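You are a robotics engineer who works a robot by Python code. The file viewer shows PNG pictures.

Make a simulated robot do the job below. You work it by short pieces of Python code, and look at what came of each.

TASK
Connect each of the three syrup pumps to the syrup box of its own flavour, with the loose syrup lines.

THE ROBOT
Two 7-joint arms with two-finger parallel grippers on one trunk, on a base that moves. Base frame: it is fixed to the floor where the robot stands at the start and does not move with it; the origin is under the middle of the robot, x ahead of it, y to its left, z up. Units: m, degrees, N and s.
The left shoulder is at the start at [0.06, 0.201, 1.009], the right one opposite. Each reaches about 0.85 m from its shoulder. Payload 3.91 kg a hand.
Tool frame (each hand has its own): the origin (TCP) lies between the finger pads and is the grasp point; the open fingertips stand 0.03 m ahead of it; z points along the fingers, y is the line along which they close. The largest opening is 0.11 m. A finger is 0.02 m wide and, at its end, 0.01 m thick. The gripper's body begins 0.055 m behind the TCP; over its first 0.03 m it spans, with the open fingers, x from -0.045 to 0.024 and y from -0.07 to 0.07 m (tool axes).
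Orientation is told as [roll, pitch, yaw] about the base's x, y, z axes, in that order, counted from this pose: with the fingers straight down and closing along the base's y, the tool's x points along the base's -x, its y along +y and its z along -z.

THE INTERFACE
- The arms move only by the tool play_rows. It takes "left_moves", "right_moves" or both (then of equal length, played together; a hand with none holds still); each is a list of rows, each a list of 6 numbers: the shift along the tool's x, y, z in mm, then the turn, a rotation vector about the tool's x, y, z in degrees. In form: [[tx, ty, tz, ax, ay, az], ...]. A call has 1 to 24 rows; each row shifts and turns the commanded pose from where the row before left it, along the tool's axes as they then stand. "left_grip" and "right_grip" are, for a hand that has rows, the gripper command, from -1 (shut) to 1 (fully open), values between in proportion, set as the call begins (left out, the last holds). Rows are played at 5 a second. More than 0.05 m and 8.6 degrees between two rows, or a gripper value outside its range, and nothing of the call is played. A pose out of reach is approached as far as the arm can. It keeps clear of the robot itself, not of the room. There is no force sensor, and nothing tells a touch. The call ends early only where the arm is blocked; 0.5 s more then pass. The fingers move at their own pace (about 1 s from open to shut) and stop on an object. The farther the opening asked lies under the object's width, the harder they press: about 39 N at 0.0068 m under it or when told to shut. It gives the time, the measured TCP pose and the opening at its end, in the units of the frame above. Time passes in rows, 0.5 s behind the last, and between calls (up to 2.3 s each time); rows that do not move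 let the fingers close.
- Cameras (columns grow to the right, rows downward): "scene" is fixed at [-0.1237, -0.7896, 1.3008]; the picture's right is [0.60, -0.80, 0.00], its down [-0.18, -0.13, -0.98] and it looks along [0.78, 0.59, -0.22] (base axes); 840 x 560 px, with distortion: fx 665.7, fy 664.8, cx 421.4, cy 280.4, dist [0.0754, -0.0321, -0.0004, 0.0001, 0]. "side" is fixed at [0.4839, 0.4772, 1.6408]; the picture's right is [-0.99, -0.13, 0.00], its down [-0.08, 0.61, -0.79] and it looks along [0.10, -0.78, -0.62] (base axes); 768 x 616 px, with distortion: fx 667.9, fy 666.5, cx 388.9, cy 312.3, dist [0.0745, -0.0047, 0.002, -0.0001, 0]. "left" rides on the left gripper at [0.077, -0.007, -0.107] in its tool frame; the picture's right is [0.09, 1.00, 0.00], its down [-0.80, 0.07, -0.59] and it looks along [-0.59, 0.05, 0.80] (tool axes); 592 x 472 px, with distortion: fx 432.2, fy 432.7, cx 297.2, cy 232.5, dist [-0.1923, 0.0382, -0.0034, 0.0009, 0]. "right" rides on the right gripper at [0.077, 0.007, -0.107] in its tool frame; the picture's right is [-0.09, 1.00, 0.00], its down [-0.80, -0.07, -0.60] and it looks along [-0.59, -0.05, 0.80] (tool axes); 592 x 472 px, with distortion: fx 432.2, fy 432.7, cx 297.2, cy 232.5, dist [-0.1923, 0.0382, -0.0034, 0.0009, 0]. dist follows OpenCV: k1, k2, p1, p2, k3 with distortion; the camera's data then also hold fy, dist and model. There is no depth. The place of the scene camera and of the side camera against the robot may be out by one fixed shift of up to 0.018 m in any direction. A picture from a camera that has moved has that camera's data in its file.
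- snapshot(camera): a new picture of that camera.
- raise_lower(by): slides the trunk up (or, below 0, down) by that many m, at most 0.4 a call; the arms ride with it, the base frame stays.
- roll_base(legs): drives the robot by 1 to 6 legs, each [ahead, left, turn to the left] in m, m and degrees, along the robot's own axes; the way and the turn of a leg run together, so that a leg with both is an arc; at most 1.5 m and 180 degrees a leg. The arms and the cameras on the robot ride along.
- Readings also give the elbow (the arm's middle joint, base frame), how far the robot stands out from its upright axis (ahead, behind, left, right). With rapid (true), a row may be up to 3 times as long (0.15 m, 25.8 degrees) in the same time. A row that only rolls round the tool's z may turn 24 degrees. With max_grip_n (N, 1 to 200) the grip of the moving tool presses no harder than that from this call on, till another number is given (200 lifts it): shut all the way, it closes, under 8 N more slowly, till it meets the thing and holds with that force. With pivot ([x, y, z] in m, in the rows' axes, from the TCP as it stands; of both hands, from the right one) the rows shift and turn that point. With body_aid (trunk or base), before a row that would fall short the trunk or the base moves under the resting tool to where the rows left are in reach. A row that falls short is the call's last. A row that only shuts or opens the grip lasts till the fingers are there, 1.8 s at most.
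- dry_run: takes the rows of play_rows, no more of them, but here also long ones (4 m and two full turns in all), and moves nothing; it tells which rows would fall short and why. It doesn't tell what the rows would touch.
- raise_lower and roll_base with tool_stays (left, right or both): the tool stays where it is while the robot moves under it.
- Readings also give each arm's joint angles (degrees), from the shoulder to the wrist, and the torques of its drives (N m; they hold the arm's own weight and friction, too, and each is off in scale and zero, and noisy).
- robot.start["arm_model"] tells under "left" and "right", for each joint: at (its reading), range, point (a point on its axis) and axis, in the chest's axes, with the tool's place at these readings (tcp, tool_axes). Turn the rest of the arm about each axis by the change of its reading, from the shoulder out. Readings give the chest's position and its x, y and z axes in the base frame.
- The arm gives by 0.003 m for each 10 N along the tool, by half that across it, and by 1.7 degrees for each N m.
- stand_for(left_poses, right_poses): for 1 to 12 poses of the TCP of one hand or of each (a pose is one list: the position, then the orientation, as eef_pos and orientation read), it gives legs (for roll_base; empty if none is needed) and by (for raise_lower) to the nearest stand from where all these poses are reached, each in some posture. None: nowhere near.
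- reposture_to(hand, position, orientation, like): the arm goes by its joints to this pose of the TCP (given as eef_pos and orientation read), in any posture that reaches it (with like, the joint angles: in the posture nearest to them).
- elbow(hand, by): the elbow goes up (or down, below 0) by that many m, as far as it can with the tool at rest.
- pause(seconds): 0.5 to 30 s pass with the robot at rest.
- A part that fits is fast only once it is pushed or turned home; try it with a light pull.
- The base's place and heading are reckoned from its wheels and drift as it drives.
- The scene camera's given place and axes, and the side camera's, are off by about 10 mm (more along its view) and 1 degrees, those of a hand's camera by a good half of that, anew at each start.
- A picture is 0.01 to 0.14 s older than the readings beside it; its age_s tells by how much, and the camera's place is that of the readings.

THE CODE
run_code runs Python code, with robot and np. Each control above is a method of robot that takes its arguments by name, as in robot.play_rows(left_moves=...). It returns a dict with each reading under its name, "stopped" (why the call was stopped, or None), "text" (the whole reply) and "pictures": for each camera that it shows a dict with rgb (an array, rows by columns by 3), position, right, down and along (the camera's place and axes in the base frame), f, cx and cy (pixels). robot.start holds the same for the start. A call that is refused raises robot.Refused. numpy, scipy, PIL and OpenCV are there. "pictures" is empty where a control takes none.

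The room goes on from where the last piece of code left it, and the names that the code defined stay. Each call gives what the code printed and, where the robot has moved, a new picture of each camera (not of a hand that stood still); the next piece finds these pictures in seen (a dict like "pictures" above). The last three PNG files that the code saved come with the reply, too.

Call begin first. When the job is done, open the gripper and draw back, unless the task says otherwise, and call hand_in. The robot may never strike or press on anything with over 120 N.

Request:
begin()

```text
The code runs in /workdir/runs/start0.
time: 0.0
left_eef_pos: [0.308, 0.0275, 1.2685]
left_orientation: [0.0, 0.0, 0.0]
left_grip_width: 0.1101
left_joint angles: [-57.0, 17.0, -6.4, 63.1, -11.8, 115.1, 47.0]
left_joint torques: [-1.67, -5.91, 0.69, -5.96, 0.03, -0.01, 0.05]
left_elbow: [0.1128, 0.2341, 1.3389]
right_eef_pos: [0.3364, -0.293, 1.2436]
right_orientation: [0.1, 0.2, 0.0]
right_grip_width: 0.1102
right_joint angles: [2.6, -1.8, 15.4, 71.7, -20.8, 113.2, 4.9]
right_joint torques: [-1.44, -5.32, 2.27, -8.12, -0.02, 0.0, 0.02]
right_elbow: [0.0485, -0.3157, 1.3239]
trunk travel left (down, up): [-0.453, 0.137]
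robot x, y, heading: [-0.0028, -0.0038, -0.2]
stands out: [0.381, 0.287, 0.314, 0.384]
chest position: [0.0008, -0.0004, 1.009]
chest axes: [[1.0, 0.0, -0.001], [0.0, 1.0, 0.0006], [0.001, -0.0006, 1.0]]
at 0 s; pictures: scene, right, left, side
```

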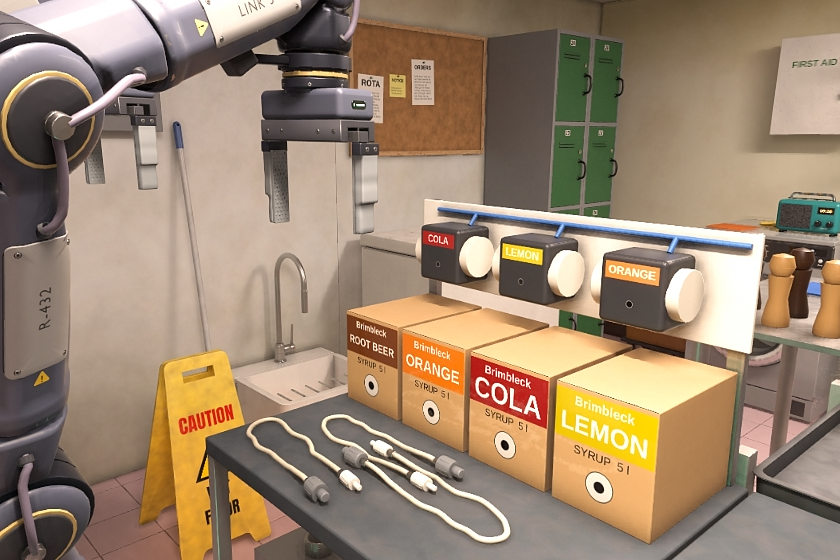

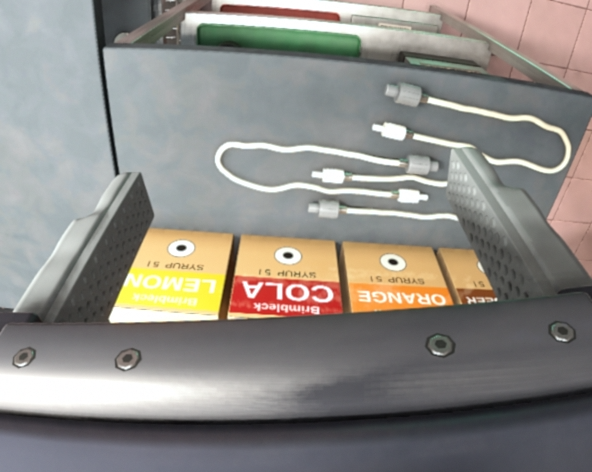

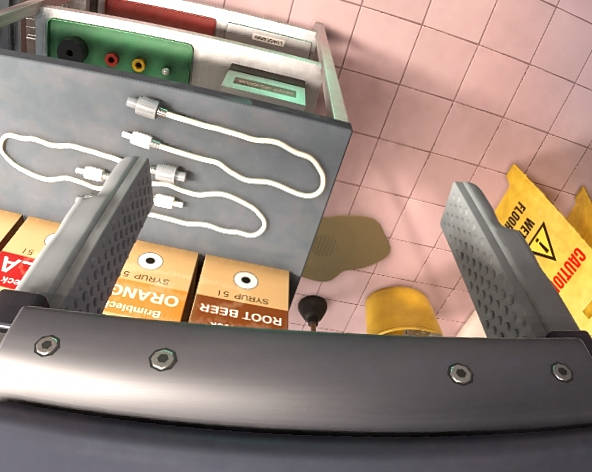

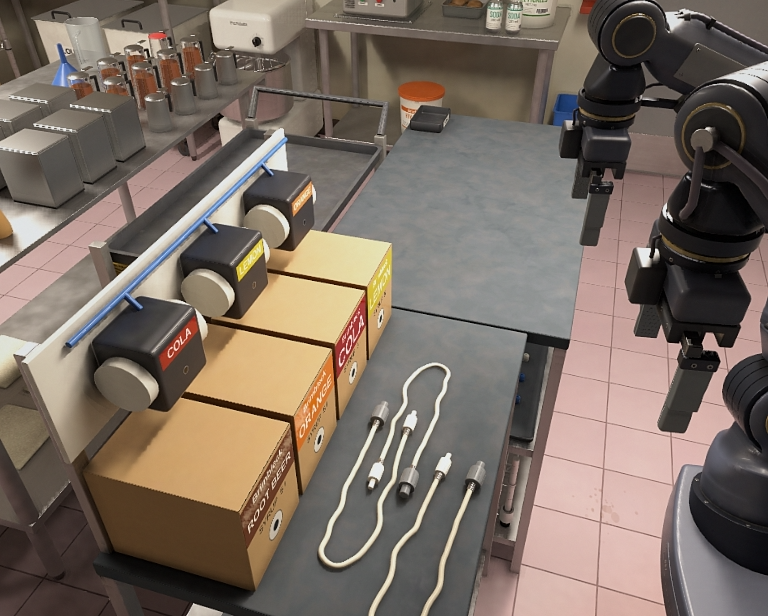

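```python
import cv2, json
from PIL import Image
from scipy.spatial.transform import Rotation as Rot
print(robot.start.keys())
for k,v in robot.start.items():
    if k not in ('pictures','text'): print(k, v)
for c,p in robot.start['pictures'].items():
    print(c,{k:(v if k!='rgb' else v.shape) for k,v in p.items()})
def crop(p,box,s,name):
    im=Image.fromarray(p['rgb']).crop(box); im=im.resize((int(im.width*s),int(im.height*s)),Image.LANCZOS); im.save(name)
P0=robot.start['pictures']
crop(P0['scene'],(230,380,530,560),4,'a.png')
crop(P0['scene'],(330,190,780,520),2.6,'b.png')
crop(P0['side'],(280,340,520,616),4,'c.png')
```

```text
dict_keys(['stopped', 'text', 'time', 'left_eef_pos', 'left_orientation', 'left_grip_width', 'left_joint angles', 'left_joint torques', 'left_elbow', 'right_eef_pos', 'right_orientation', 'right_grip_width', 'right_joint angles', 'right_joint torques', 'right_elbow', 'trunk travel left (down, up)', 'robot x, y, heading', 'stands out', 'chest position', 'chest axes', 'pictures', 'arm_model'])
stopped None
time 0.0
left_eef_pos [0.308, 0.0275, 1.2685]
left_orientation [0.0, 0.0, 0.0]
left_grip_width 0.1101
left_joint angles [-57.0, 17.0, -6.4, 63.1, -11.8, 115.1, 47.0]
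left_joint torques [-1.67, -5.91, 0.69, -5.96, 0.03, -0.01, 0.05]
left_elbow [0.1128, 0.2341, 1.3389]
right_eef_pos [0.3364, -0.293, 1.2436]
right_orientation [0.1, 0.2, 0.0]
right_grip_width 0.1102
right_joint angles [2.6, -1.8, 15.4, 71.7, -20.8, 113.2, 4.9]
right_joint torques [-1.44, -5.32, 2.27, -8.12, -0.02, 0.0, 0.02]
right_elbow [0.0485, -0.3157, 1.3239]
trunk travel left (down, up) [-0.453, 0.137]
robot x, y, heading [-0.0028, -0.0038, -0.2]
stands out [0.381, 0.287, 0.314, 0.384]
chest position [0.0008, -0.0004, 1.009]
chest axes [[1.0, 0.0, -0.001], [0.0, 1.0, 0.0006], [0.001, -0.0006, 1.0]]
arm_model {'left': {'at': [-57.01, 17.03, -6.42, 63.13, -11.83, 115.15, 47.0], 'range': [[-129.0, 129.0], [-84.0, 118.0], [-147.0, 147.0], [2.0, 152.0], [-164.0, 164.0], [-115.0, 115.0], [-172.0, 172.0]], 'point': [[0.0591, 0.1467, -0.151], [0.059, 0.202, 0.0002], [0.075, 0.2119, 0.0998], [0.1125, 0.235, 0.3323], [0.1741, 0.169, 0.3748], [0.305, 0.0286, 0.4653], [0.3051, 0.0286, 0.3953]], 'axis': [[-0.001, 0.3435, 0.9392], [0.8389, 0.5114, -0.1862], [-0.1585, -0.0978, -0.9825], [0.7754, 0.6037, -0.1851], [-0.6169, 0.6616, -0.4264], [0.7313, 0.6821, 0.0004], [-0.0013, 0.0009, 1.0]], 'slides': [False, False, False, False, False, False, False], 'tcp': [0.3053, 0.0285, 0.2603], 'tool_axes': [[-1.0, -0.0001, -0.0013], [-0.0001, 1.0, -0.0009], [0.0013, -0.0009, -1.0]]}, 'right': {'at': [2.64, -1.8, 15.36, 71.67, -20.8, 113.22, 4.95], 'range': [[-129.0, 129.0], [-84.0, 118.0], [-147.0, 147.0], [2.0, 152.0], [-164.0, 164.0], [-115.0, 115.0], [-172.0, 172.0]], 'point': [[0.0591, -0.1457, -0.1508], [0.059, -0.2008, 0.0004], [0.0557, -0.2354, 0.0957], [0.048, -0.316, 0.318], [0.1394, -0.3081, 0.3574], [0.3336, -0.2912, 0.4413], [0.3336, -0.2912, 0.3713]], 'axis': [[0.001, 0.3424, -0.9396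], [0.0456, 0.9386, 0.342], [-0.0324, -0.3408, 0.9396], [-0.2205, 0.9193, 0.3259], [0.9152, 0.0795, 0.3951], [-0.0864, 0.9963, -0.0003], [0.001, -0.0002, -1.0]], 'slides': [False, False, False, False, False, False, False], 'tcp': [0.3338, -0.2913, 0.2363], 'tool_axes': [[-1.0, -0.0001, -0.001], [-0.0001, 1.0, -0.0003], [0.001, -0.0002, -1.0]]}}
scene {'position': array([-0.1237, -0.7896,  1.3008]), 'right': array([ 0.6049, -0.7963,  0.    ]), 'down': array([-0.1766, -0.1342, -0.9751]), 'along': array([ 0.7765,  0.5898, -0.2218]), 'f': 665.7, 'cx': 421.4, 'cy': 280.4, 'fy': 664.8, 'dist': array([ 0.0754, -0.0321, -0.0004,  0.0001,  0.    ]), 'model': 'radial', 'age_s': 0.033, 'rgb': (560, 840, 3)}
right {'position': array([ 0.2601, -0.288 ,  1.3509]), 'right': array([0.0885, 0.996 , 0.001 ]), 'down': array([ 0.8017, -0.0718,  0.5934]), 'along': array([ 0.5912, -0.0517, -0.805 ]), 'f': 432.2, 'cx': 297.2, 'cy': 232.5, 'fy': 432.7, 'dist': array([-0.1923,  0.0382, -0.0034,  0.0009,  0.    ]), 'model': 'radial', 'age_s': 0.031, 'rgb': (472, 592, 3)}
left {'position': array([0.2307, 0.0209, 1.3755]), 'right': array([-8.88e-02,  9.96e-01, -2.00e-04]), 'down': array([0.8012, 0.0716, 0.5941]), 'along': array([ 0.5918,  0.0525, -0.8044]), 'f': 432.2, 'cx': 297.2, 'cy': 232.5, 'fy': 432.7, 'dist': array([-0.1923,  0.0382, -0.0034,  0.0009,  0.    ]), 'model': 'radial', 'age_s': 0.053, 'rgb': (472, 592, 3)}
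side {'position': array([0.4839, 0.4772, 1.6408]), 'right': array([-0.9912, -0.1326,  0.    ]), 'down': array([-0.082 ,  0.6125, -0.7862]), 'along': array([ 0.1043, -0.7793, -0.618 ]), 'f': 667.9, 'cx': 388.9, 'cy': 312.3, 'fy': 666.5, 'dist': array([ 0.0745, -0.0047,  0.002 , -0.0001,  0.    ]), 'model': 'radial', 'age_s': 0.049, 'rgb': (616, 768, 3)}
at 0 s; pictures: a.png, b.png, c.png
```

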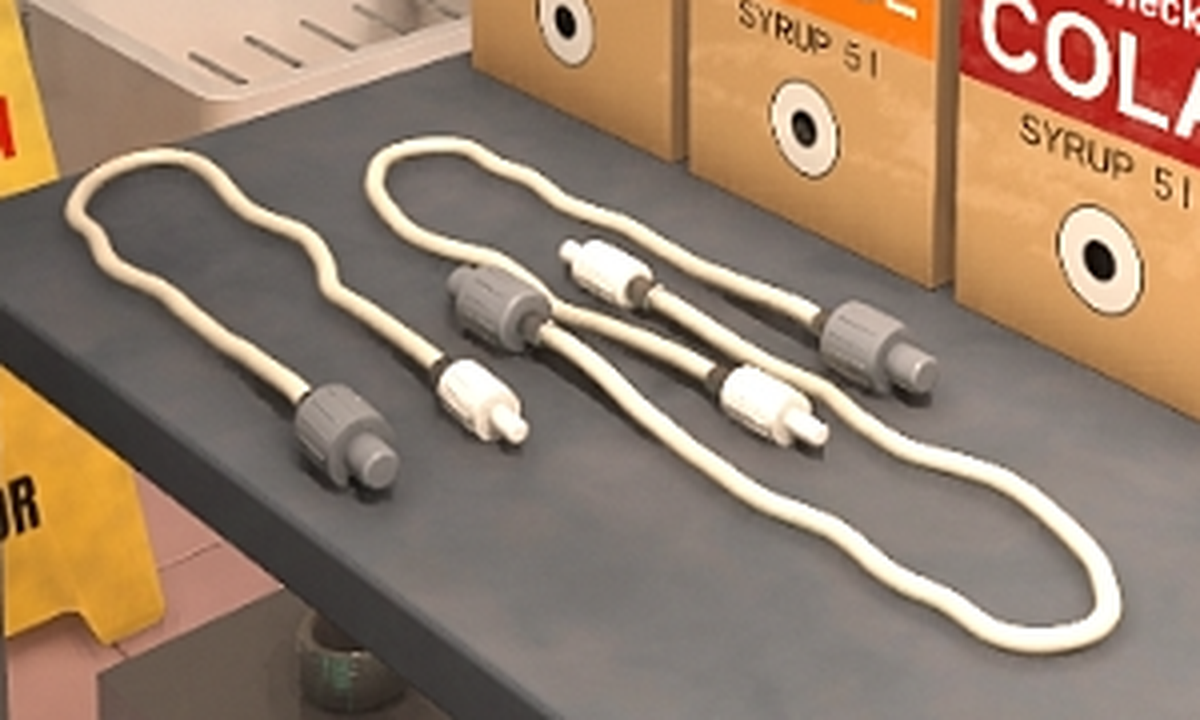

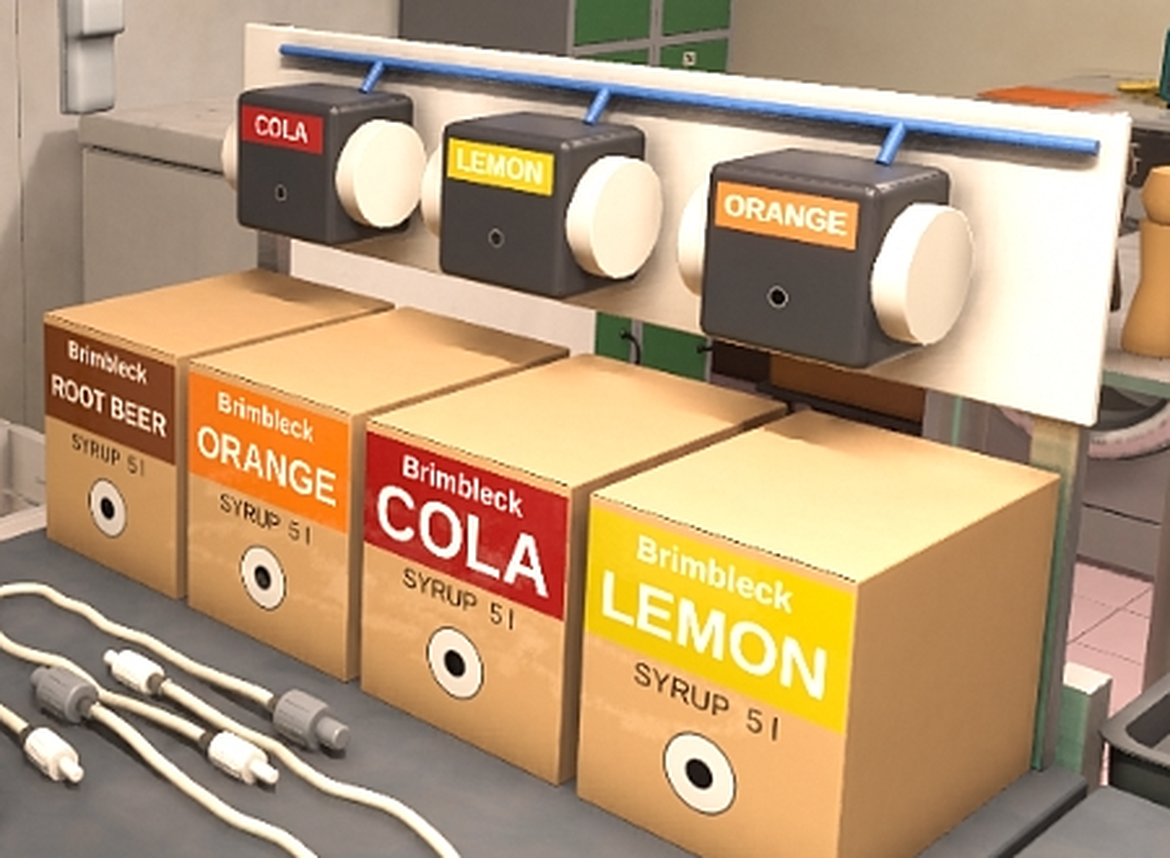

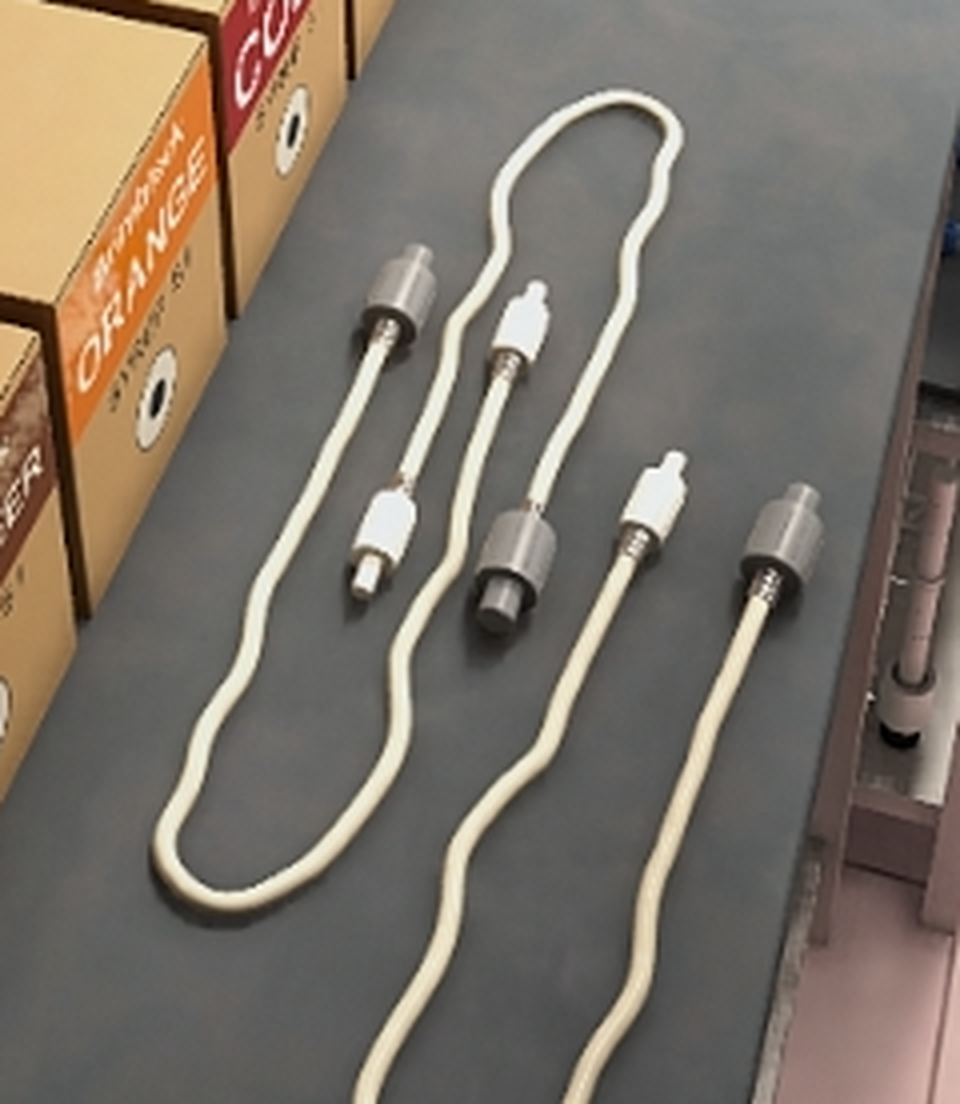

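```python
def Kof(p): return np.array([[p['f'],0,p['cx']],[0,p['fy'],p['cy']],[0,0,1.]])
def Rc(p):
    M=np.array([p['right'],p['down'],p['along']]); u,s,vt=np.linalg.svd(M); return u@vt
def ray(p,uv):
    n=cv2.undistortPointsIter(np.array([[uv]],float),Kof(p),np.array(p['dist'],float),None,None,(3,100,1e-9))[0,0]
    d=Rc(p).T@np.array([n[0],n[1],1.]); return np.array(p['position']),d/np.linalg.norm(d)
def proj(p,X):
    X=np.atleast_2d(X); c=(X-p['position'])@Rc(p).T
    return cv2.projectPoints(c.reshape(-1,1,3),np.zeros(3),np.zeros(3),Kof(p),np.array(p['dist'],float))[0].reshape(-1,2)
def tri(obs):
    A=np.zeros((3,3));b=np.zeros(3);rs=[ray(p,uv) for p,uv in obs]
    for o,d in rs:
        M=np.eye(3)-np.outer(d,d);A+=M;b+=M@o
    X=np.linalg.solve(A,b)
    return X,[round(float(np.linalg.norm(np.cross(X-o,d)))*1000,1) for o,d in rs]
def onz(p,uv,z):
    o,d=ray(p,uv); return o+d*(z-o[2])/d[2]
np.set_printoptions(precision=4,suppress=True,linewidth=150)
S,D,L,R=P0['scene'],P0['side'],P0['left'],P0['right']
pts={
'box_root':[(S,(371.5,385)),(D,(277,524)),(L,(245,280))],
'box_orange':[(S,(431,412)),(D,(319,439.5)),(L,(150,261)),(R,(393,262))],
'box_cola':[(S,(505,445)),(D,(353,372.5)),(R,(288,256))],
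'box_lemon':[(S,(599,487)),(R,(181,247.5))],
'p_cola':[(S,(438,264)),(D,(186,373))],
'p_lemon':[(S,(521,281.5)),(D,(254,284))],
'p_orange':[(S,(629,304)),(D,(303,222))],
'A_grey':[(S,(315,489)),(D,(476,476)),(L,(147,107)),(R,(408,94))],
'A_white':[(S,(349,479)),(D,(443,467)),(L,(141,139)),(R,(394,131))],
'B_grey':[(S,(445,466)),(D,(380,413)),(R,(329,209))],
'B_white':[(S,(420,481)),(D,(410,421)),(R,(333,176)),(L,(94,174))],
'C_grey':[(S,(354,457)),(D,(409,480)),(R,(419,164)),(L,(166,174))],
'C_white':[(S,(381,448)),(D,(376,472)),(R,(409,196)),(L,(163,201))],
}
for k,o in pts.items(): print(k,*tri(o))
```

```text
box_root [ 0.7123 -0.0321  0.8551] [8.5, 8.8, 11.1]
box_orange [ 0.6886 -0.1837  0.8547] [8.0, 8.9, 7.5, 4.7]
box_cola [ 0.6604 -0.3415  0.8544] [4.7, 5.1, 6.6]
box_lemon [ 0.6407 -0.4964  0.8491] [0.4, 0.4]
p_cola [ 0.8216 -0.1044  1.0614] [5.3, 5.3]
p_lemon [ 0.7884 -0.2931  1.0642] [1.6, 1.6]
p_orange [ 0.7581 -0.4774  1.064 ] [1.0, 1.0]
A_grey [ 0.4441 -0.1688  0.8246] [7.0, 6.7, 5.1, 4.5]
A_white [ 0.4947 -0.1837  0.8203] [6.8, 6.4, 5.1, 3.7]
B_grey [ 0.6029 -0.2773  0.8263] [4.8, 3.8, 6.4]
B_white [ 0.5547 -0.2667  0.8207] [5.7, 8.1, 3.4, 6.9]
C_grey [ 0.5437 -0.149   0.8248] [7.1, 7.0, 4.5, 5.4]
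C_white [ 0.5947 -0.1591  0.8219] [6.7, 6.9, 4.7, 5.2]
at 0 s; pictures: none, as the robot has not moved
```

```python
zt=0.805
print('table front-left corner',tri([(S,(207,437)),(L,(351,125)),(R,(590,94))]))
print('table front-right',tri([(D,(526,333)),(R,(104,47))]))
print('box top corner lemon R',tri([(S,(660,414)),(D,(392,242))]))
print('box top corner root L',tri([(S,(347,310)),(D,(227,519))]))
print('box bottom corner lemon R',tri([(S,(648,543)),(D,(390,306))]))
for uv in [(569,342),(586,130)]: print('table2',onz(D,uv,zt))
for z in (0.2,0.3,0.4):
    print(z,[onz(D,uv,z) for uv in [(662,560),(668,500),(684,466)]])
A=[(L,[(168,113),(200,124),(240,135),(280,143),(305,156),(321,174),(320,191),(305,196),(268,182),(243,180),(215,162),(185,154),(160,147)])]
def plen(p,uvs,z=0.812):
    X=np.array([onz(p,uv,z) for uv in uvs]); return np.linalg.norm(np.diff(X,axis=0),axis=1).sum()
print('A',plen(*A[0]))
Bc=[(385,340),(335,440),(300,520),(262,590),(245,670),(205,730),(185,790),(162,850),(180,890),(230,905),(300,870),(360,810),(400,740),(400,660),(450,570),(468,480),(505,375)]
Cc=[(405,480),(440,400),(455,320),(500,250),(500,190),(545,130),(615,97),(660,110),(675,140),(655,200),(630,250),(625,300),(580,410),(535,505)]
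for n,c in (('B',Bc),('C',Cc)): print(n,plen(D,[(280+x/4,340+y/4) for x,y in c]))
R0=np.diag([-1.,1,-1])
def ori2R(o): return Rot.from_euler('xyz',o,degrees=True).as_matrix()@R0
def R2ori(M): return Rot.from_matrix(M@R0.T).as_euler('xyz',degrees=True)
print(ori2R([0,-35,-9]))
print(robot.stand_for(left_poses=[[0.44,-0.15,0.84,0,-35,-99],[0.6,-0.26,0.84,0,-35,-99],[0.66,-0.18,0.87,0,-35,-9],[0.8,-0.1,1.08,0,-35,-9],[0.73,-0.47,1.08,0,-35,-9]],right_poses=[[0.54,-0.17,0.84,0,-35,81],[0.62,-0.49,0.87,0,-35,-9],[0.76,-0.29,1.08,0,-35,-9]])['text'])
```

```text
table front-left corner (array([0.4655, 0.1118, 0.8013]), [11.4, 8.4, 4.6])
table front-right (array([ 0.3512, -0.5403,  0.8095]), [2.3, 2.3])
box top corner lemon R (array([ 0.6186, -0.571 ,  0.9774]), [0.7, 0.7])
box top corner root L (array([0.7338, 0.038 , 0.973 ]), [4.2, 4.2])
box bottom corner lemon R (array([ 0.6187, -0.5724,  0.818 ]), [6.6, 6.6])
table2 [ 0.2724 -0.5316  0.805 ]
table2 [ 0.1475 -1.5538  0.805 ]
0.2 [array([-0.0294, -0.496 ,  0.2   ]), array([-0.0767, -0.6698,  0.2   ]), array([-0.1396, -0.7875,  0.2   ])]
0.3 [array([ 0.0062, -0.4284,  0.3   ]), array([-0.0378, -0.5902,  0.3   ]), array([-0.0963, -0.6997,  0.3   ])]
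0.4 [array([ 0.0418, -0.3609,  0.4   ]), array([ 0.0011, -0.5106,  0.4   ]), array([-0.053, -0.612,  0.4  ])]
A 0.525025479096091
B 0.5404879090977281
C 0.5080035411879863
[[-0.8091  0.1564  0.5665]
 [ 0.1281  0.9877 -0.0897]
 [-0.5736  0.     -0.8192]]
legs: [[0.075, -0.225, 0.0], [0.0, 0.0, -15.0]]
by: 0.1
at 0 s; pictures: scene, side
```

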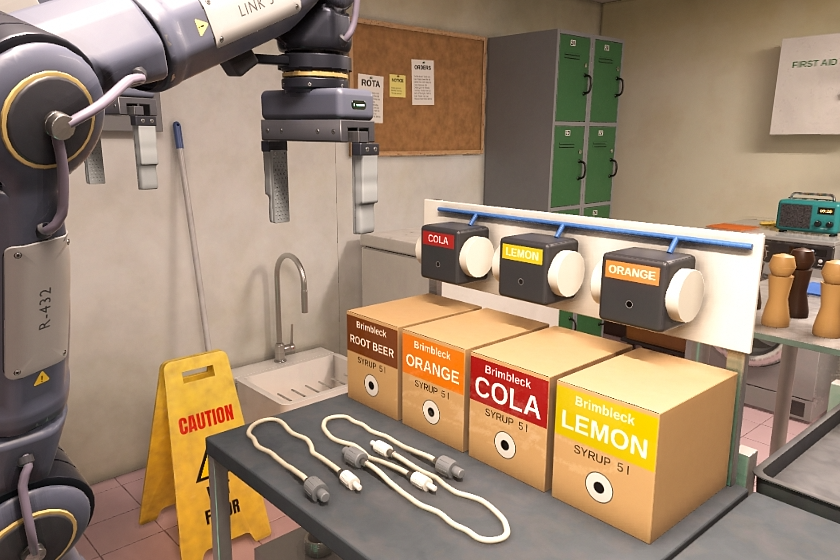

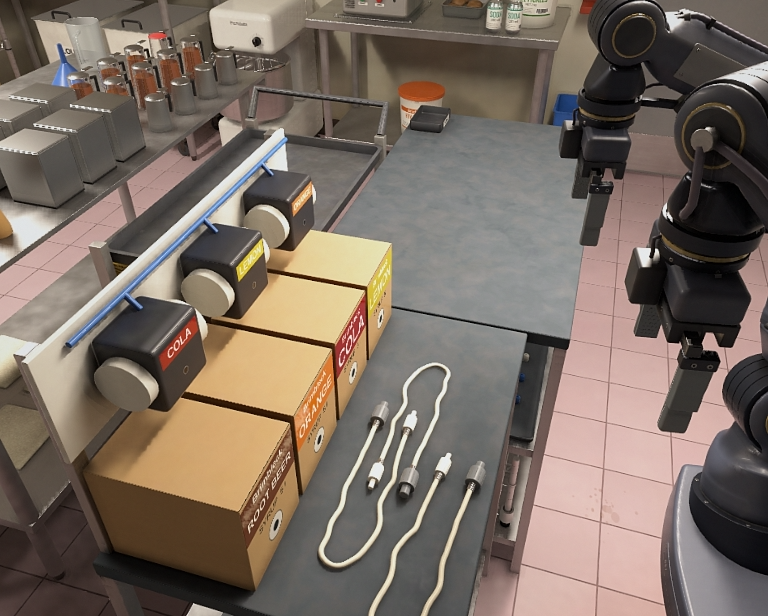

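```python
from scipy.optimize import least_squares
AM=robot.start['arm_model']
def fk(h,q,pts=False):
    m=AM[h]; Rm=np.eye(3); t=np.zeros(3); P=[]
    for i in range(7):
        a=np.array(m['axis'][i]);a/=np.linalg.norm(a);p=np.array(m['point'][i])
        P.append(Rm@p+t)
        Ri=Rot.from_rotvec(a*np.radians(q[i]-m['at'][i])).as_matrix()
        t=Rm@(p-Ri@p)+t; Rm=Rm@Ri
    out=(Rm@np.array(m['tcp'])+t, Rm@np.array(m['tool_axes']).T)
    return out+(P,) if pts else out
def ik(h,pos,M,q0,stand=(0,0,0,1.009)):
    Rb=Rot.from_euler('z',stand[2],degrees=True).as_matrix()
    p=Rb.T@(np.array(pos)-np.array([stand[0],stand[1],stand[3]])); Mc=Rb.T@M
    rg=np.array(AM[h]['range']); mid=rg.mean(1); hw=(rg[:,1]-rg[:,0])/2
    def f(q):
        t,Rm=fk(h,q)
        return np.r_[(t-p)*1000,Rot.from_matrix(Rm.T@Mc).as_rotvec()*200,1.0*((q-mid)/hw)**3]
    r=least_squares(f,np.clip(q0,rg[:,0]+1,rg[:,1]-1),bounds=(rg[:,0],rg[:,1]),max_nfev=60)
    return r.x,np.linalg.norm(r.fun[:6])
tests=[('left',[0.445,-0.165,0.84],[0,-35,-99]),('left',[0.6,-0.27,0.84],[0,-35,-99]),('left',[0.60,-0.17,0.875],[0,-35,-9]),('left',[0.66,-0.34,0.875],[0,-35,-9]),('left',[0.79,-0.1,1.08],[0,-35,-9]),('left',[0.73,-0.47,1.08],[0,-35,-9]),
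('right',[0.54,-0.16,0.84],[0,-35,81]),('right',[0.61,-0.49,0.875],[0,-35,-9]),('right',[0.76,-0.29,1.08],[0,-35,-9]),('right',[0.73,-0.47,1.08],[0,-35,-9])]
for st in [(0.05,-0.22,-9,1.14),(0.05,-0.22,-9,1.05)]:
    print(st)
    for h,p,o in tests:
        q,e=ik(h,p,ori2R(o),np.array(AM[h]['at']),st); print(h,p,o,q.round(0),round(e,1),(fk(h,q,True)[2][3][2]+st[3]).round(2))
```

```text
(0.05, -0.22, -9, 1.14)
left [0.445, -0.165, 0.84] [0, -35, -99] [ 39.  61.  31. 115. -45.  19. -68.] 0.0 1.23
left [0.6, -0.27, 0.84] [0, -35, -99] [ 16.  73.  27.  76. -19.  36. -82.] 0.0 1.2
left [0.6, -0.17, 0.875] [0, -35, -9] [-28.  62. -29. 109.   8. -17.   6.] 0.0 1.34
left [0.66, -0.34, 0.875] [0, -35, -9] [-39.  77. -28.  77. -43.  11.  72.] 0.0 1.28
left [0.79, -0.1, 1.08] [0, -35, -9] [-10.  48. -18.  65.  -9.  32.   2.] 0.0 1.37
left [0.73, -0.47, 1.08] [0, -35, -9] [-35.  84. -10.  16. -28.  63.  39.] 0.0 1.24
right [0.54, -0.16, 0.84] [0, -35, 81] [ -9.  77.  18.  83.  -8.  18. -70.] 0.0 1.23
right [0.61, -0.49, 0.875] [0, -35, -9] [-16.  61. -25.  97.   4.  -9.  -0.] 0.0 1.32
right [0.76, -0.29, 1.08] [0, -35, -9] [-25.  66.   3.  46. -45.  50.  44.] 0.0 1.31
right [0.73, -0.47, 1.08] [0, -35, -9] [-13.  51.  -6.  65. -32.  36.  26.] 0.0 1.36
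(0.05, -0.22, -9, 1.05)
left [0.445, -0.165, 0.84] [0, -35, -99] [ 40.  48.  40. 120. -32.  27. -70.] 0.0 1.21
left [0.6, -0.27, 0.84] [0, -35, -99] [ 16.  63.  32.  81. -20.  42. -75.] 0.0 1.17
left [0.6, -0.17, 0.875] [0, -35, -9] [-40.  50. -40. 112. -23.  -5.  37.] 0.0 1.31
left [0.66, -0.34, 0.875] [0, -35, -9] [-39.  64. -23.  80. -40.  20.  62.] 0.0 1.25
left [0.79, -0.1, 1.08] [0, -35, -9] [-15.  44. -22.  57.  -4.  46.  -1.] 0.0 1.3
left [0.73, -0.47, 1.08] [0, -35, -9] [-36.  83.  -2.   2. -34.  74.  32.] 10.5 1.16
right [0.54, -0.16, 0.84] [0, -35, 81] [-11.  65.  21.  87. -11.  25. -61.] 0.0 1.2
right [0.61, -0.49, 0.875] [0, -35, -9] [-20.  48. -24. 100. -71.   4.  72.] 0.0 1.29
right [0.76, -0.29, 1.08] [0, -35, -9] [-27.  64.   6.  35. -42.  63.  36.] 0.0 1.24
right [0.73, -0.47, 1.08] [0, -35, -9] [-11.  46.   5.  57. -37.  50.  24.] 0.0 1.29
at 0 s; pictures: none, as the robot has not moved
```

```python
r=robot.roll_base(legs=[[0.0,-0.21,0],[0,0,-9],[0.035,0,0]])
print(r['text'])
```

```text
time: 3.1
left_eef_pos: [0.3451, -0.2325, 1.2688]
left_orientation: [0.1, 0.1, -8.8]
left_grip_width: 0.1101
left_joint angles: [-57.0, 17.0, -6.4, 63.1, -11.8, 115.2, 47.0]
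left_joint torques: [-1.78, -5.84, 0.66, -6.32, 0.11, 0.09, 0.06]
left_elbow: [0.1845, 0.0021, 1.3415]
right_eef_pos: [0.323, -0.5532, 1.2429]
right_orientation: [0.1, 0.2, -8.8]
right_grip_width: 0.1102
right_joint angles: [2.6, -1.7, 15.3, 71.6, -20.8, 113.2, 4.9]
right_joint torques: [-1.4, -5.46, 2.25, -8.72, 0.0, 0.09, 0.02]
right_elbow: [0.0344, -0.5349, 1.3264]
trunk travel left (down, up): [-0.453, 0.137]
robot x, y, heading: [0.0363, -0.2114, -8.9]
stands out: [0.383, 0.287, 0.314, 0.384]
chest position: [0.0361, -0.2122, 1.0092]
chest axes: [[0.9879, -0.1549, -0.0014], [0.1549, 0.9879, 0.0006], [0.0013, -0.0008, 1.0]]
at 3 s; pictures: scene, right, left, side
```

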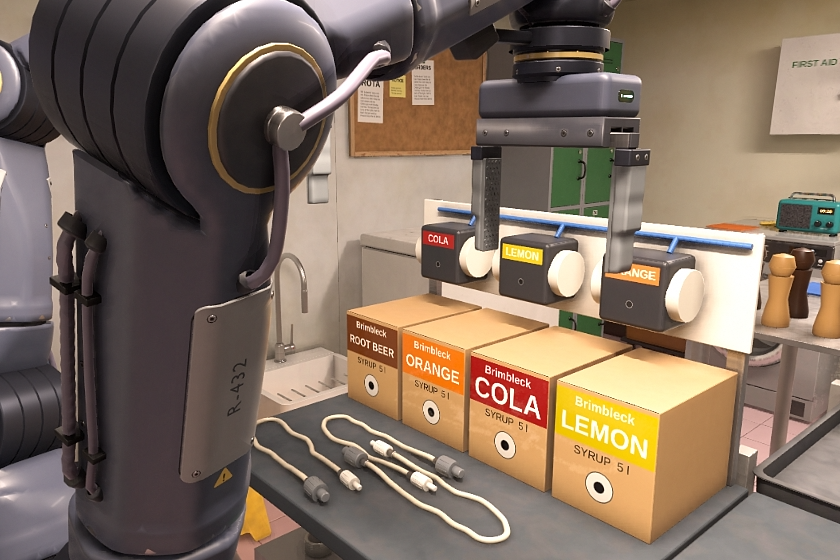

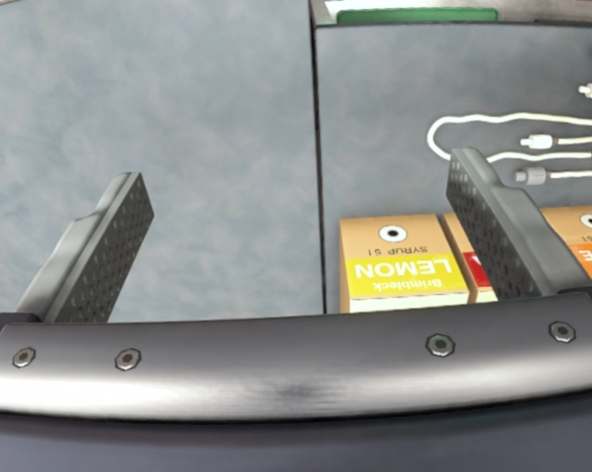

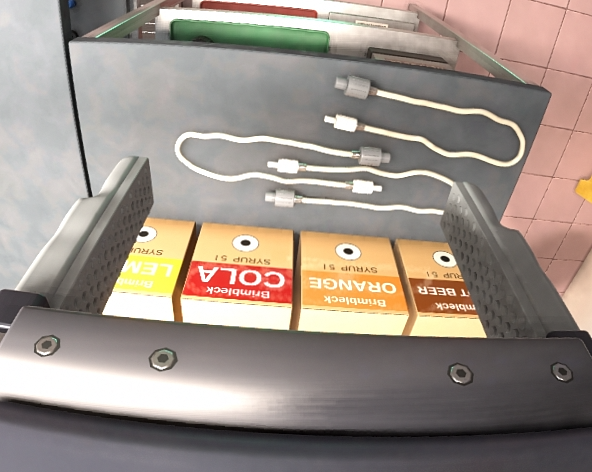

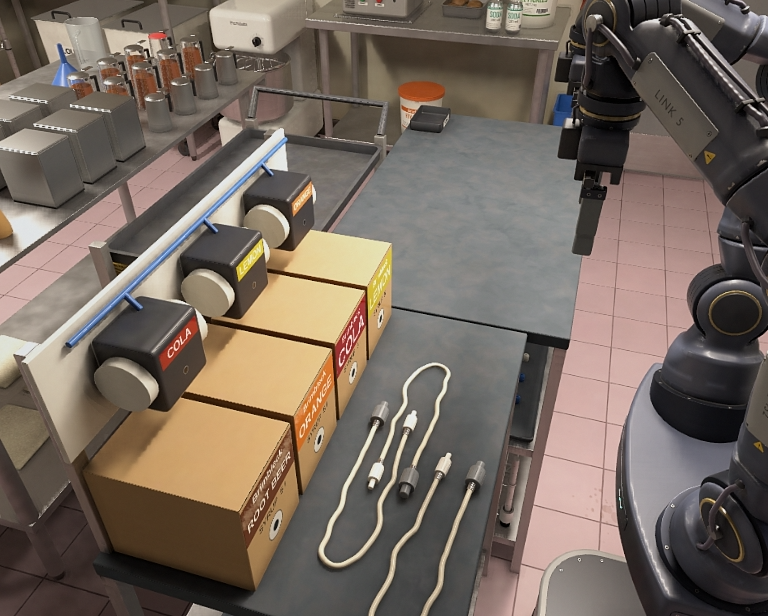

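```python
YAW=-8.8
def Rz(a): return Rot.from_euler('z',a,degrees=True).as_matrix()
def Ry(a): return Rot.from_euler('y',a,degrees=True).as_matrix()
def Rx(a): return Rot.from_euler('x',a,degrees=True).as_matrix()
RW=Rz(YAW)
def W(u,v,z): return RW@np.array([u,v,z],float)
def U(p): return RW.T@np.array(p,float)
def O(tilt,yaw=0,roll=0): return RW@Rz(yaw)@Rx(roll)@Ry(-tilt)@R0
last=r
def upd(r):
    global last
    if 'left_eef_pos' in r: last=r
    if r.get('stopped'): print('STOPPED:',r['stopped'])
    return r
def pose(h): return np.array(last[h+'_eef_pos']),ori2R(last[h+'_orientation'])
def rows_to(p0,M0,p1,M1,step=0.03,ang=7,n=None):
    rv=Rot.from_matrix(M0.T@M1).as_rotvec()
    if n is None: n=max(1,int(np.ceil(np.linalg.norm(p1-p0)/step)),int(np.ceil(np.degrees(np.linalg.norm(rv))/ang)))
    rows=[];M=M0
    for i in range(n):
        rows.append(list(M.T@(p1-p0)/n*1000)+list(np.degrees(rv/n))); M=M@Rot.from_rotvec(rv/n).as_matrix()
    return [[float(x) for x in r] for r in rows]
def play(h,rows,grip=None,**kw):
    for i in range(0,len(rows),24):
        a={h+'_moves':rows[i:i+24]}
        if grip is not None: a[h+'_grip']=grip
        r=upd(robot.play_rows(**a,**kw))
        if r['stopped']: break
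    return r
def go(h,p,M=None,step=0.03,ang=7,grip=None,quiet=False,**kw):
    p0,M0=pose(h); M=M0 if M is None else M
    r=play(h,rows_to(p0,M0,np.array(p),M,step,ang),grip,**kw)
    p1,M1=pose(h)
    if not quiet: print(h,'at',U(p1),'err mm',(U(p1-p)*1000).round(1),'deg',np.degrees(RW.T@Rot.from_matrix(M1@M.T).as_rotvec()).round(2),'w',last[h+'_grip_width'],'q',last[h+' joint angles'] if h+' joint angles' in last else last[h+'_joint angles'])
    return r
def snap(c):
    r=robot.snapshot(camera=c); p=r['pictures'][c]
    if c in('left','right'): p['tcp'],p['M']=pose(c); p['hand']=c
    return p
upd(robot.raise_lower(by=0.07))
go('right',W(0.50,-0.42,1.0),O(30))
go('left',W(0.50,-0.10,1.0),O(30))
views=[snap('left'),snap('right')]
print(last['text'])
```

```text
right at [ 0.4948 -0.4178  1.0003] err mm [-5.2  2.2  0.3] deg [ 0.17 -0.   -0.3 ] w 0.1102 q [3.0, 10.4, 8.6, 128.5, -64.3, 23.9, 56.3]
left at [ 0.4989 -0.0995  1.0019] err mm [-1.1  0.5  1.9] deg [-0.  -0.1 -0.1] w 0.1101 q [-47.5, 22.0, -26.0, 125.0, -56.3, 23.3, 69.8]
time: 12.0
left_eef_pos: [0.4778, -0.1747, 1.0019]
left_orientation: [0.0, -30.1, -8.9]
left_grip_width: 0.1101
left_joint angles: [-47.5, 22.0, -26.0, 125.0, -56.3, 23.3, 69.8]
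left_joint torques: [-2.28, -6.85, 0.43, -5.12, -0.17, -0.19, 0.02]
left_elbow: [0.2079, -0.0144, 1.4021]
right_eef_pos: [0.4269, -0.489, 0.9992]
right_orientation: [0.1, -30.0, -9.1]
right_grip_width: 0.1102
right_joint angles: [2.9, 10.6, 8.5, 128.5, -64.6, 23.8, 56.5]
right_joint torques: [-2.28, -6.94, 2.16, -6.83, -0.23, -0.35, 0.04]
right_elbow: [0.1047, -0.5435, 1.3891]
left joints allow a turn about the tool's z of: [250.0, -220.0]
trunk travel left (down, up): [-0.523, 0.067]
robot x, y, heading: [0.0362, -0.2114, -8.9]
stands out: [0.455, 0.287, 0.299, 0.385]
chest position: [0.0364, -0.2126, 1.0786]
chest axes: [[0.9879, -0.1549, -0.0013], [0.1549, 0.9879, 0.0004], [0.0012, -0.0005, 1.0]]
at 12 s; pictures: scene, right, left, side
```

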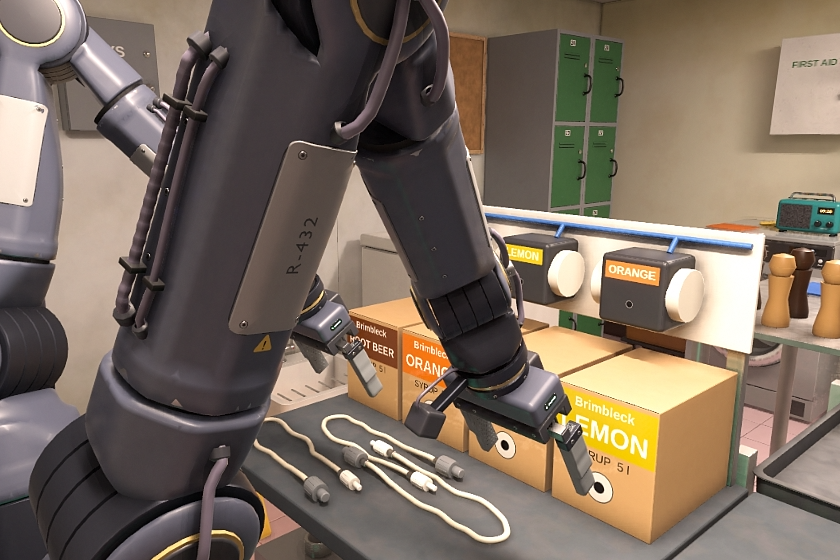

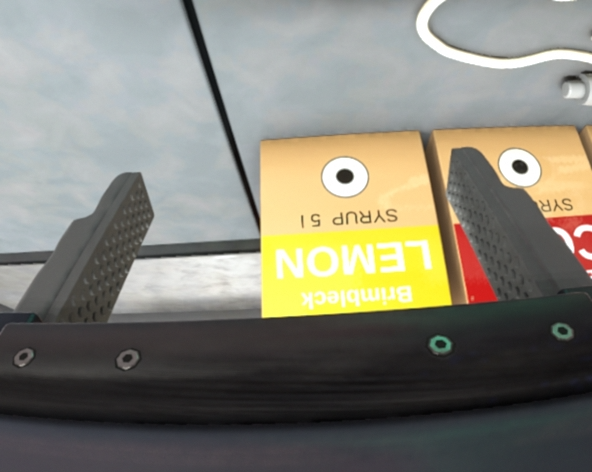

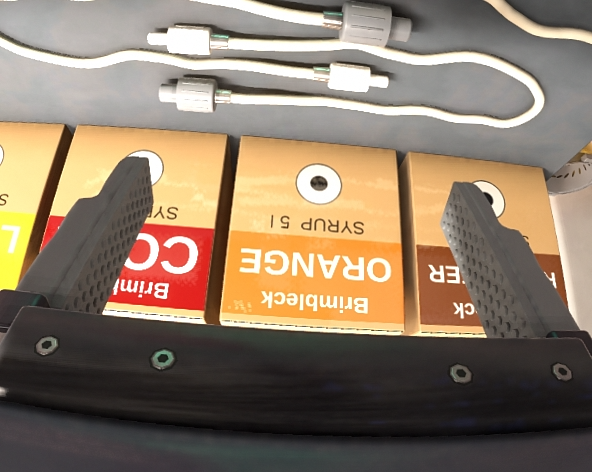

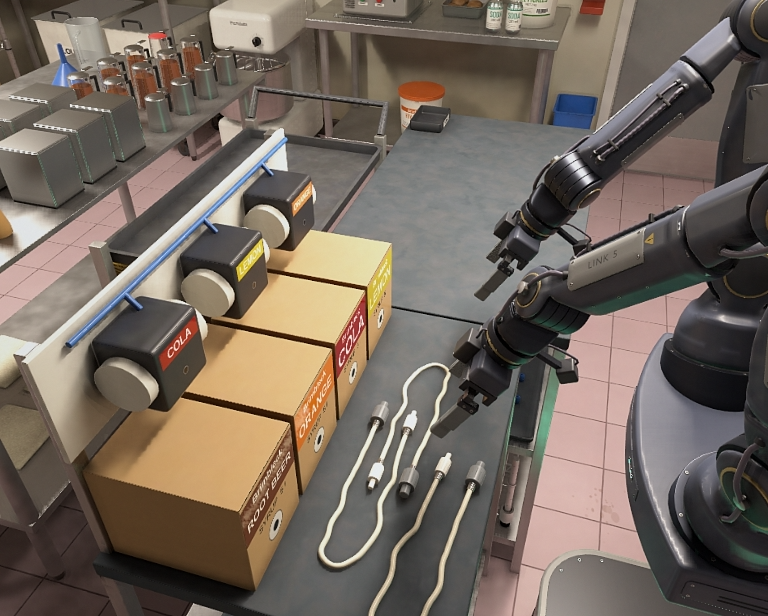

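```python
def sheet(ps,name,cols=3):
    ims=[p['rgb'] if isinstance(p,dict) else p for p in ps]
    h,w=ims[0].shape[:2]; rows=(len(ims)+cols-1)//cols
    out=np.zeros((rows*h,cols*w,3),np.uint8)
    for i,im in enumerate(ims): out[i//cols*h:i//cols*h+h,i%cols*w:i%cols*w+w]=im
    Image.fromarray(out).save(name)
go('right',W(0.46,-0.56,1.08),O(30))
vl=[]
for p,M in [(W(0.60,-0.076,0.90),O(35)),(W(0.60,-0.236,0.90),O(35)),(W(0.58,-0.15,0.93),O(30,-35)),(W(0.58,-0.14,0.93),O(30,25)),(W(0.55,-0.15,0.95),O(15,0,15)),(W(0.55,-0.12,0.97),O(10,-80))]:
    go('left',p,M); vl.append(snap('left'))
views+=vl
sheet(vl,'a.png')
for p in vl: print(p['M'].T@(p['position']-p['tcp']), p['M'].T@p['along'],p['age_s'])
```

```text
right at [ 0.462  -0.5613  1.0828] err mm [ 2.  -1.3  2.8] deg [ 0.26 -0.2  -0.05] w 0.1102 q [17.2, -7.7, -2.5, 118.6, -11.5, 34.6, -17.6]
left at [ 0.6006 -0.0754  0.8959] err mm [ 0.6  0.6 -4.1] deg [-0.08 -0.    0.04] w 0.1101 q [-49.3, 58.8, -52.3, 112.5, -60.0, -14.0, 82.6]
left at [ 0.5975 -0.2392  0.9036] err mm [-2.5 -3.2  3.6] deg [-0.08 -0.    0.04] w 0.1101 q [-52.8, 60.0, -28.9, 98.8, -56.1, 13.8, 88.6]
left at [ 0.5837 -0.147   0.9282] err mm [ 3.7  3.  -1.8] deg [ 0.28 -0.2  -0.1 ] w 0.1101 q [-5.3, 39.9, 10.8, 108.4, -59.7, 15.8, 28.5]
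left at [ 0.5786 -0.1409  0.9317] err mm [-1.4 -0.9  1.7] deg [-0.05  0.31  0.15] w 0.1101 q [-42.7, 48.0, -21.5, 103.6, -53.6, 31.7, 96.6]
left at [ 0.5511 -0.1493  0.9499] err mm [ 1.1  0.7 -0.1] deg [ 0.    0.08 -0.23] w 0.1101 q [-34.1, 44.5, -6.6, 99.0, -45.4, 49.8, 58.4]
left at [ 0.5517 -0.1218  0.9682] err mm [ 1.7 -1.8 -1.8] deg [-0.38 -0.17  0.22] w 0.1101 q [3.5, 38.9, 25.3, 96.6, -32.7, 53.1, -42.0]
[ 0.0769 -0.0065 -0.1078] [-0.5917  0.0507  0.8046] 0.048
[ 0.0773 -0.0069 -0.1063] [-0.5913  0.0512  0.8048] 0.048
[ 0.0771 -0.0061 -0.1081] [-0.5939  0.0526  0.8027] 0.048
[ 0.0765 -0.0064 -0.1065] [-0.5924  0.055   0.8038] 0.048
[ 0.0784 -0.0062 -0.1077] [-0.5923  0.0521  0.804 ] 0.048
[ 0.0801 -0.0084 -0.109 ] [-0.5921  0.0518  0.8042] 0.048
at 25 s; pictures: scene, right, left, side, a.png
```

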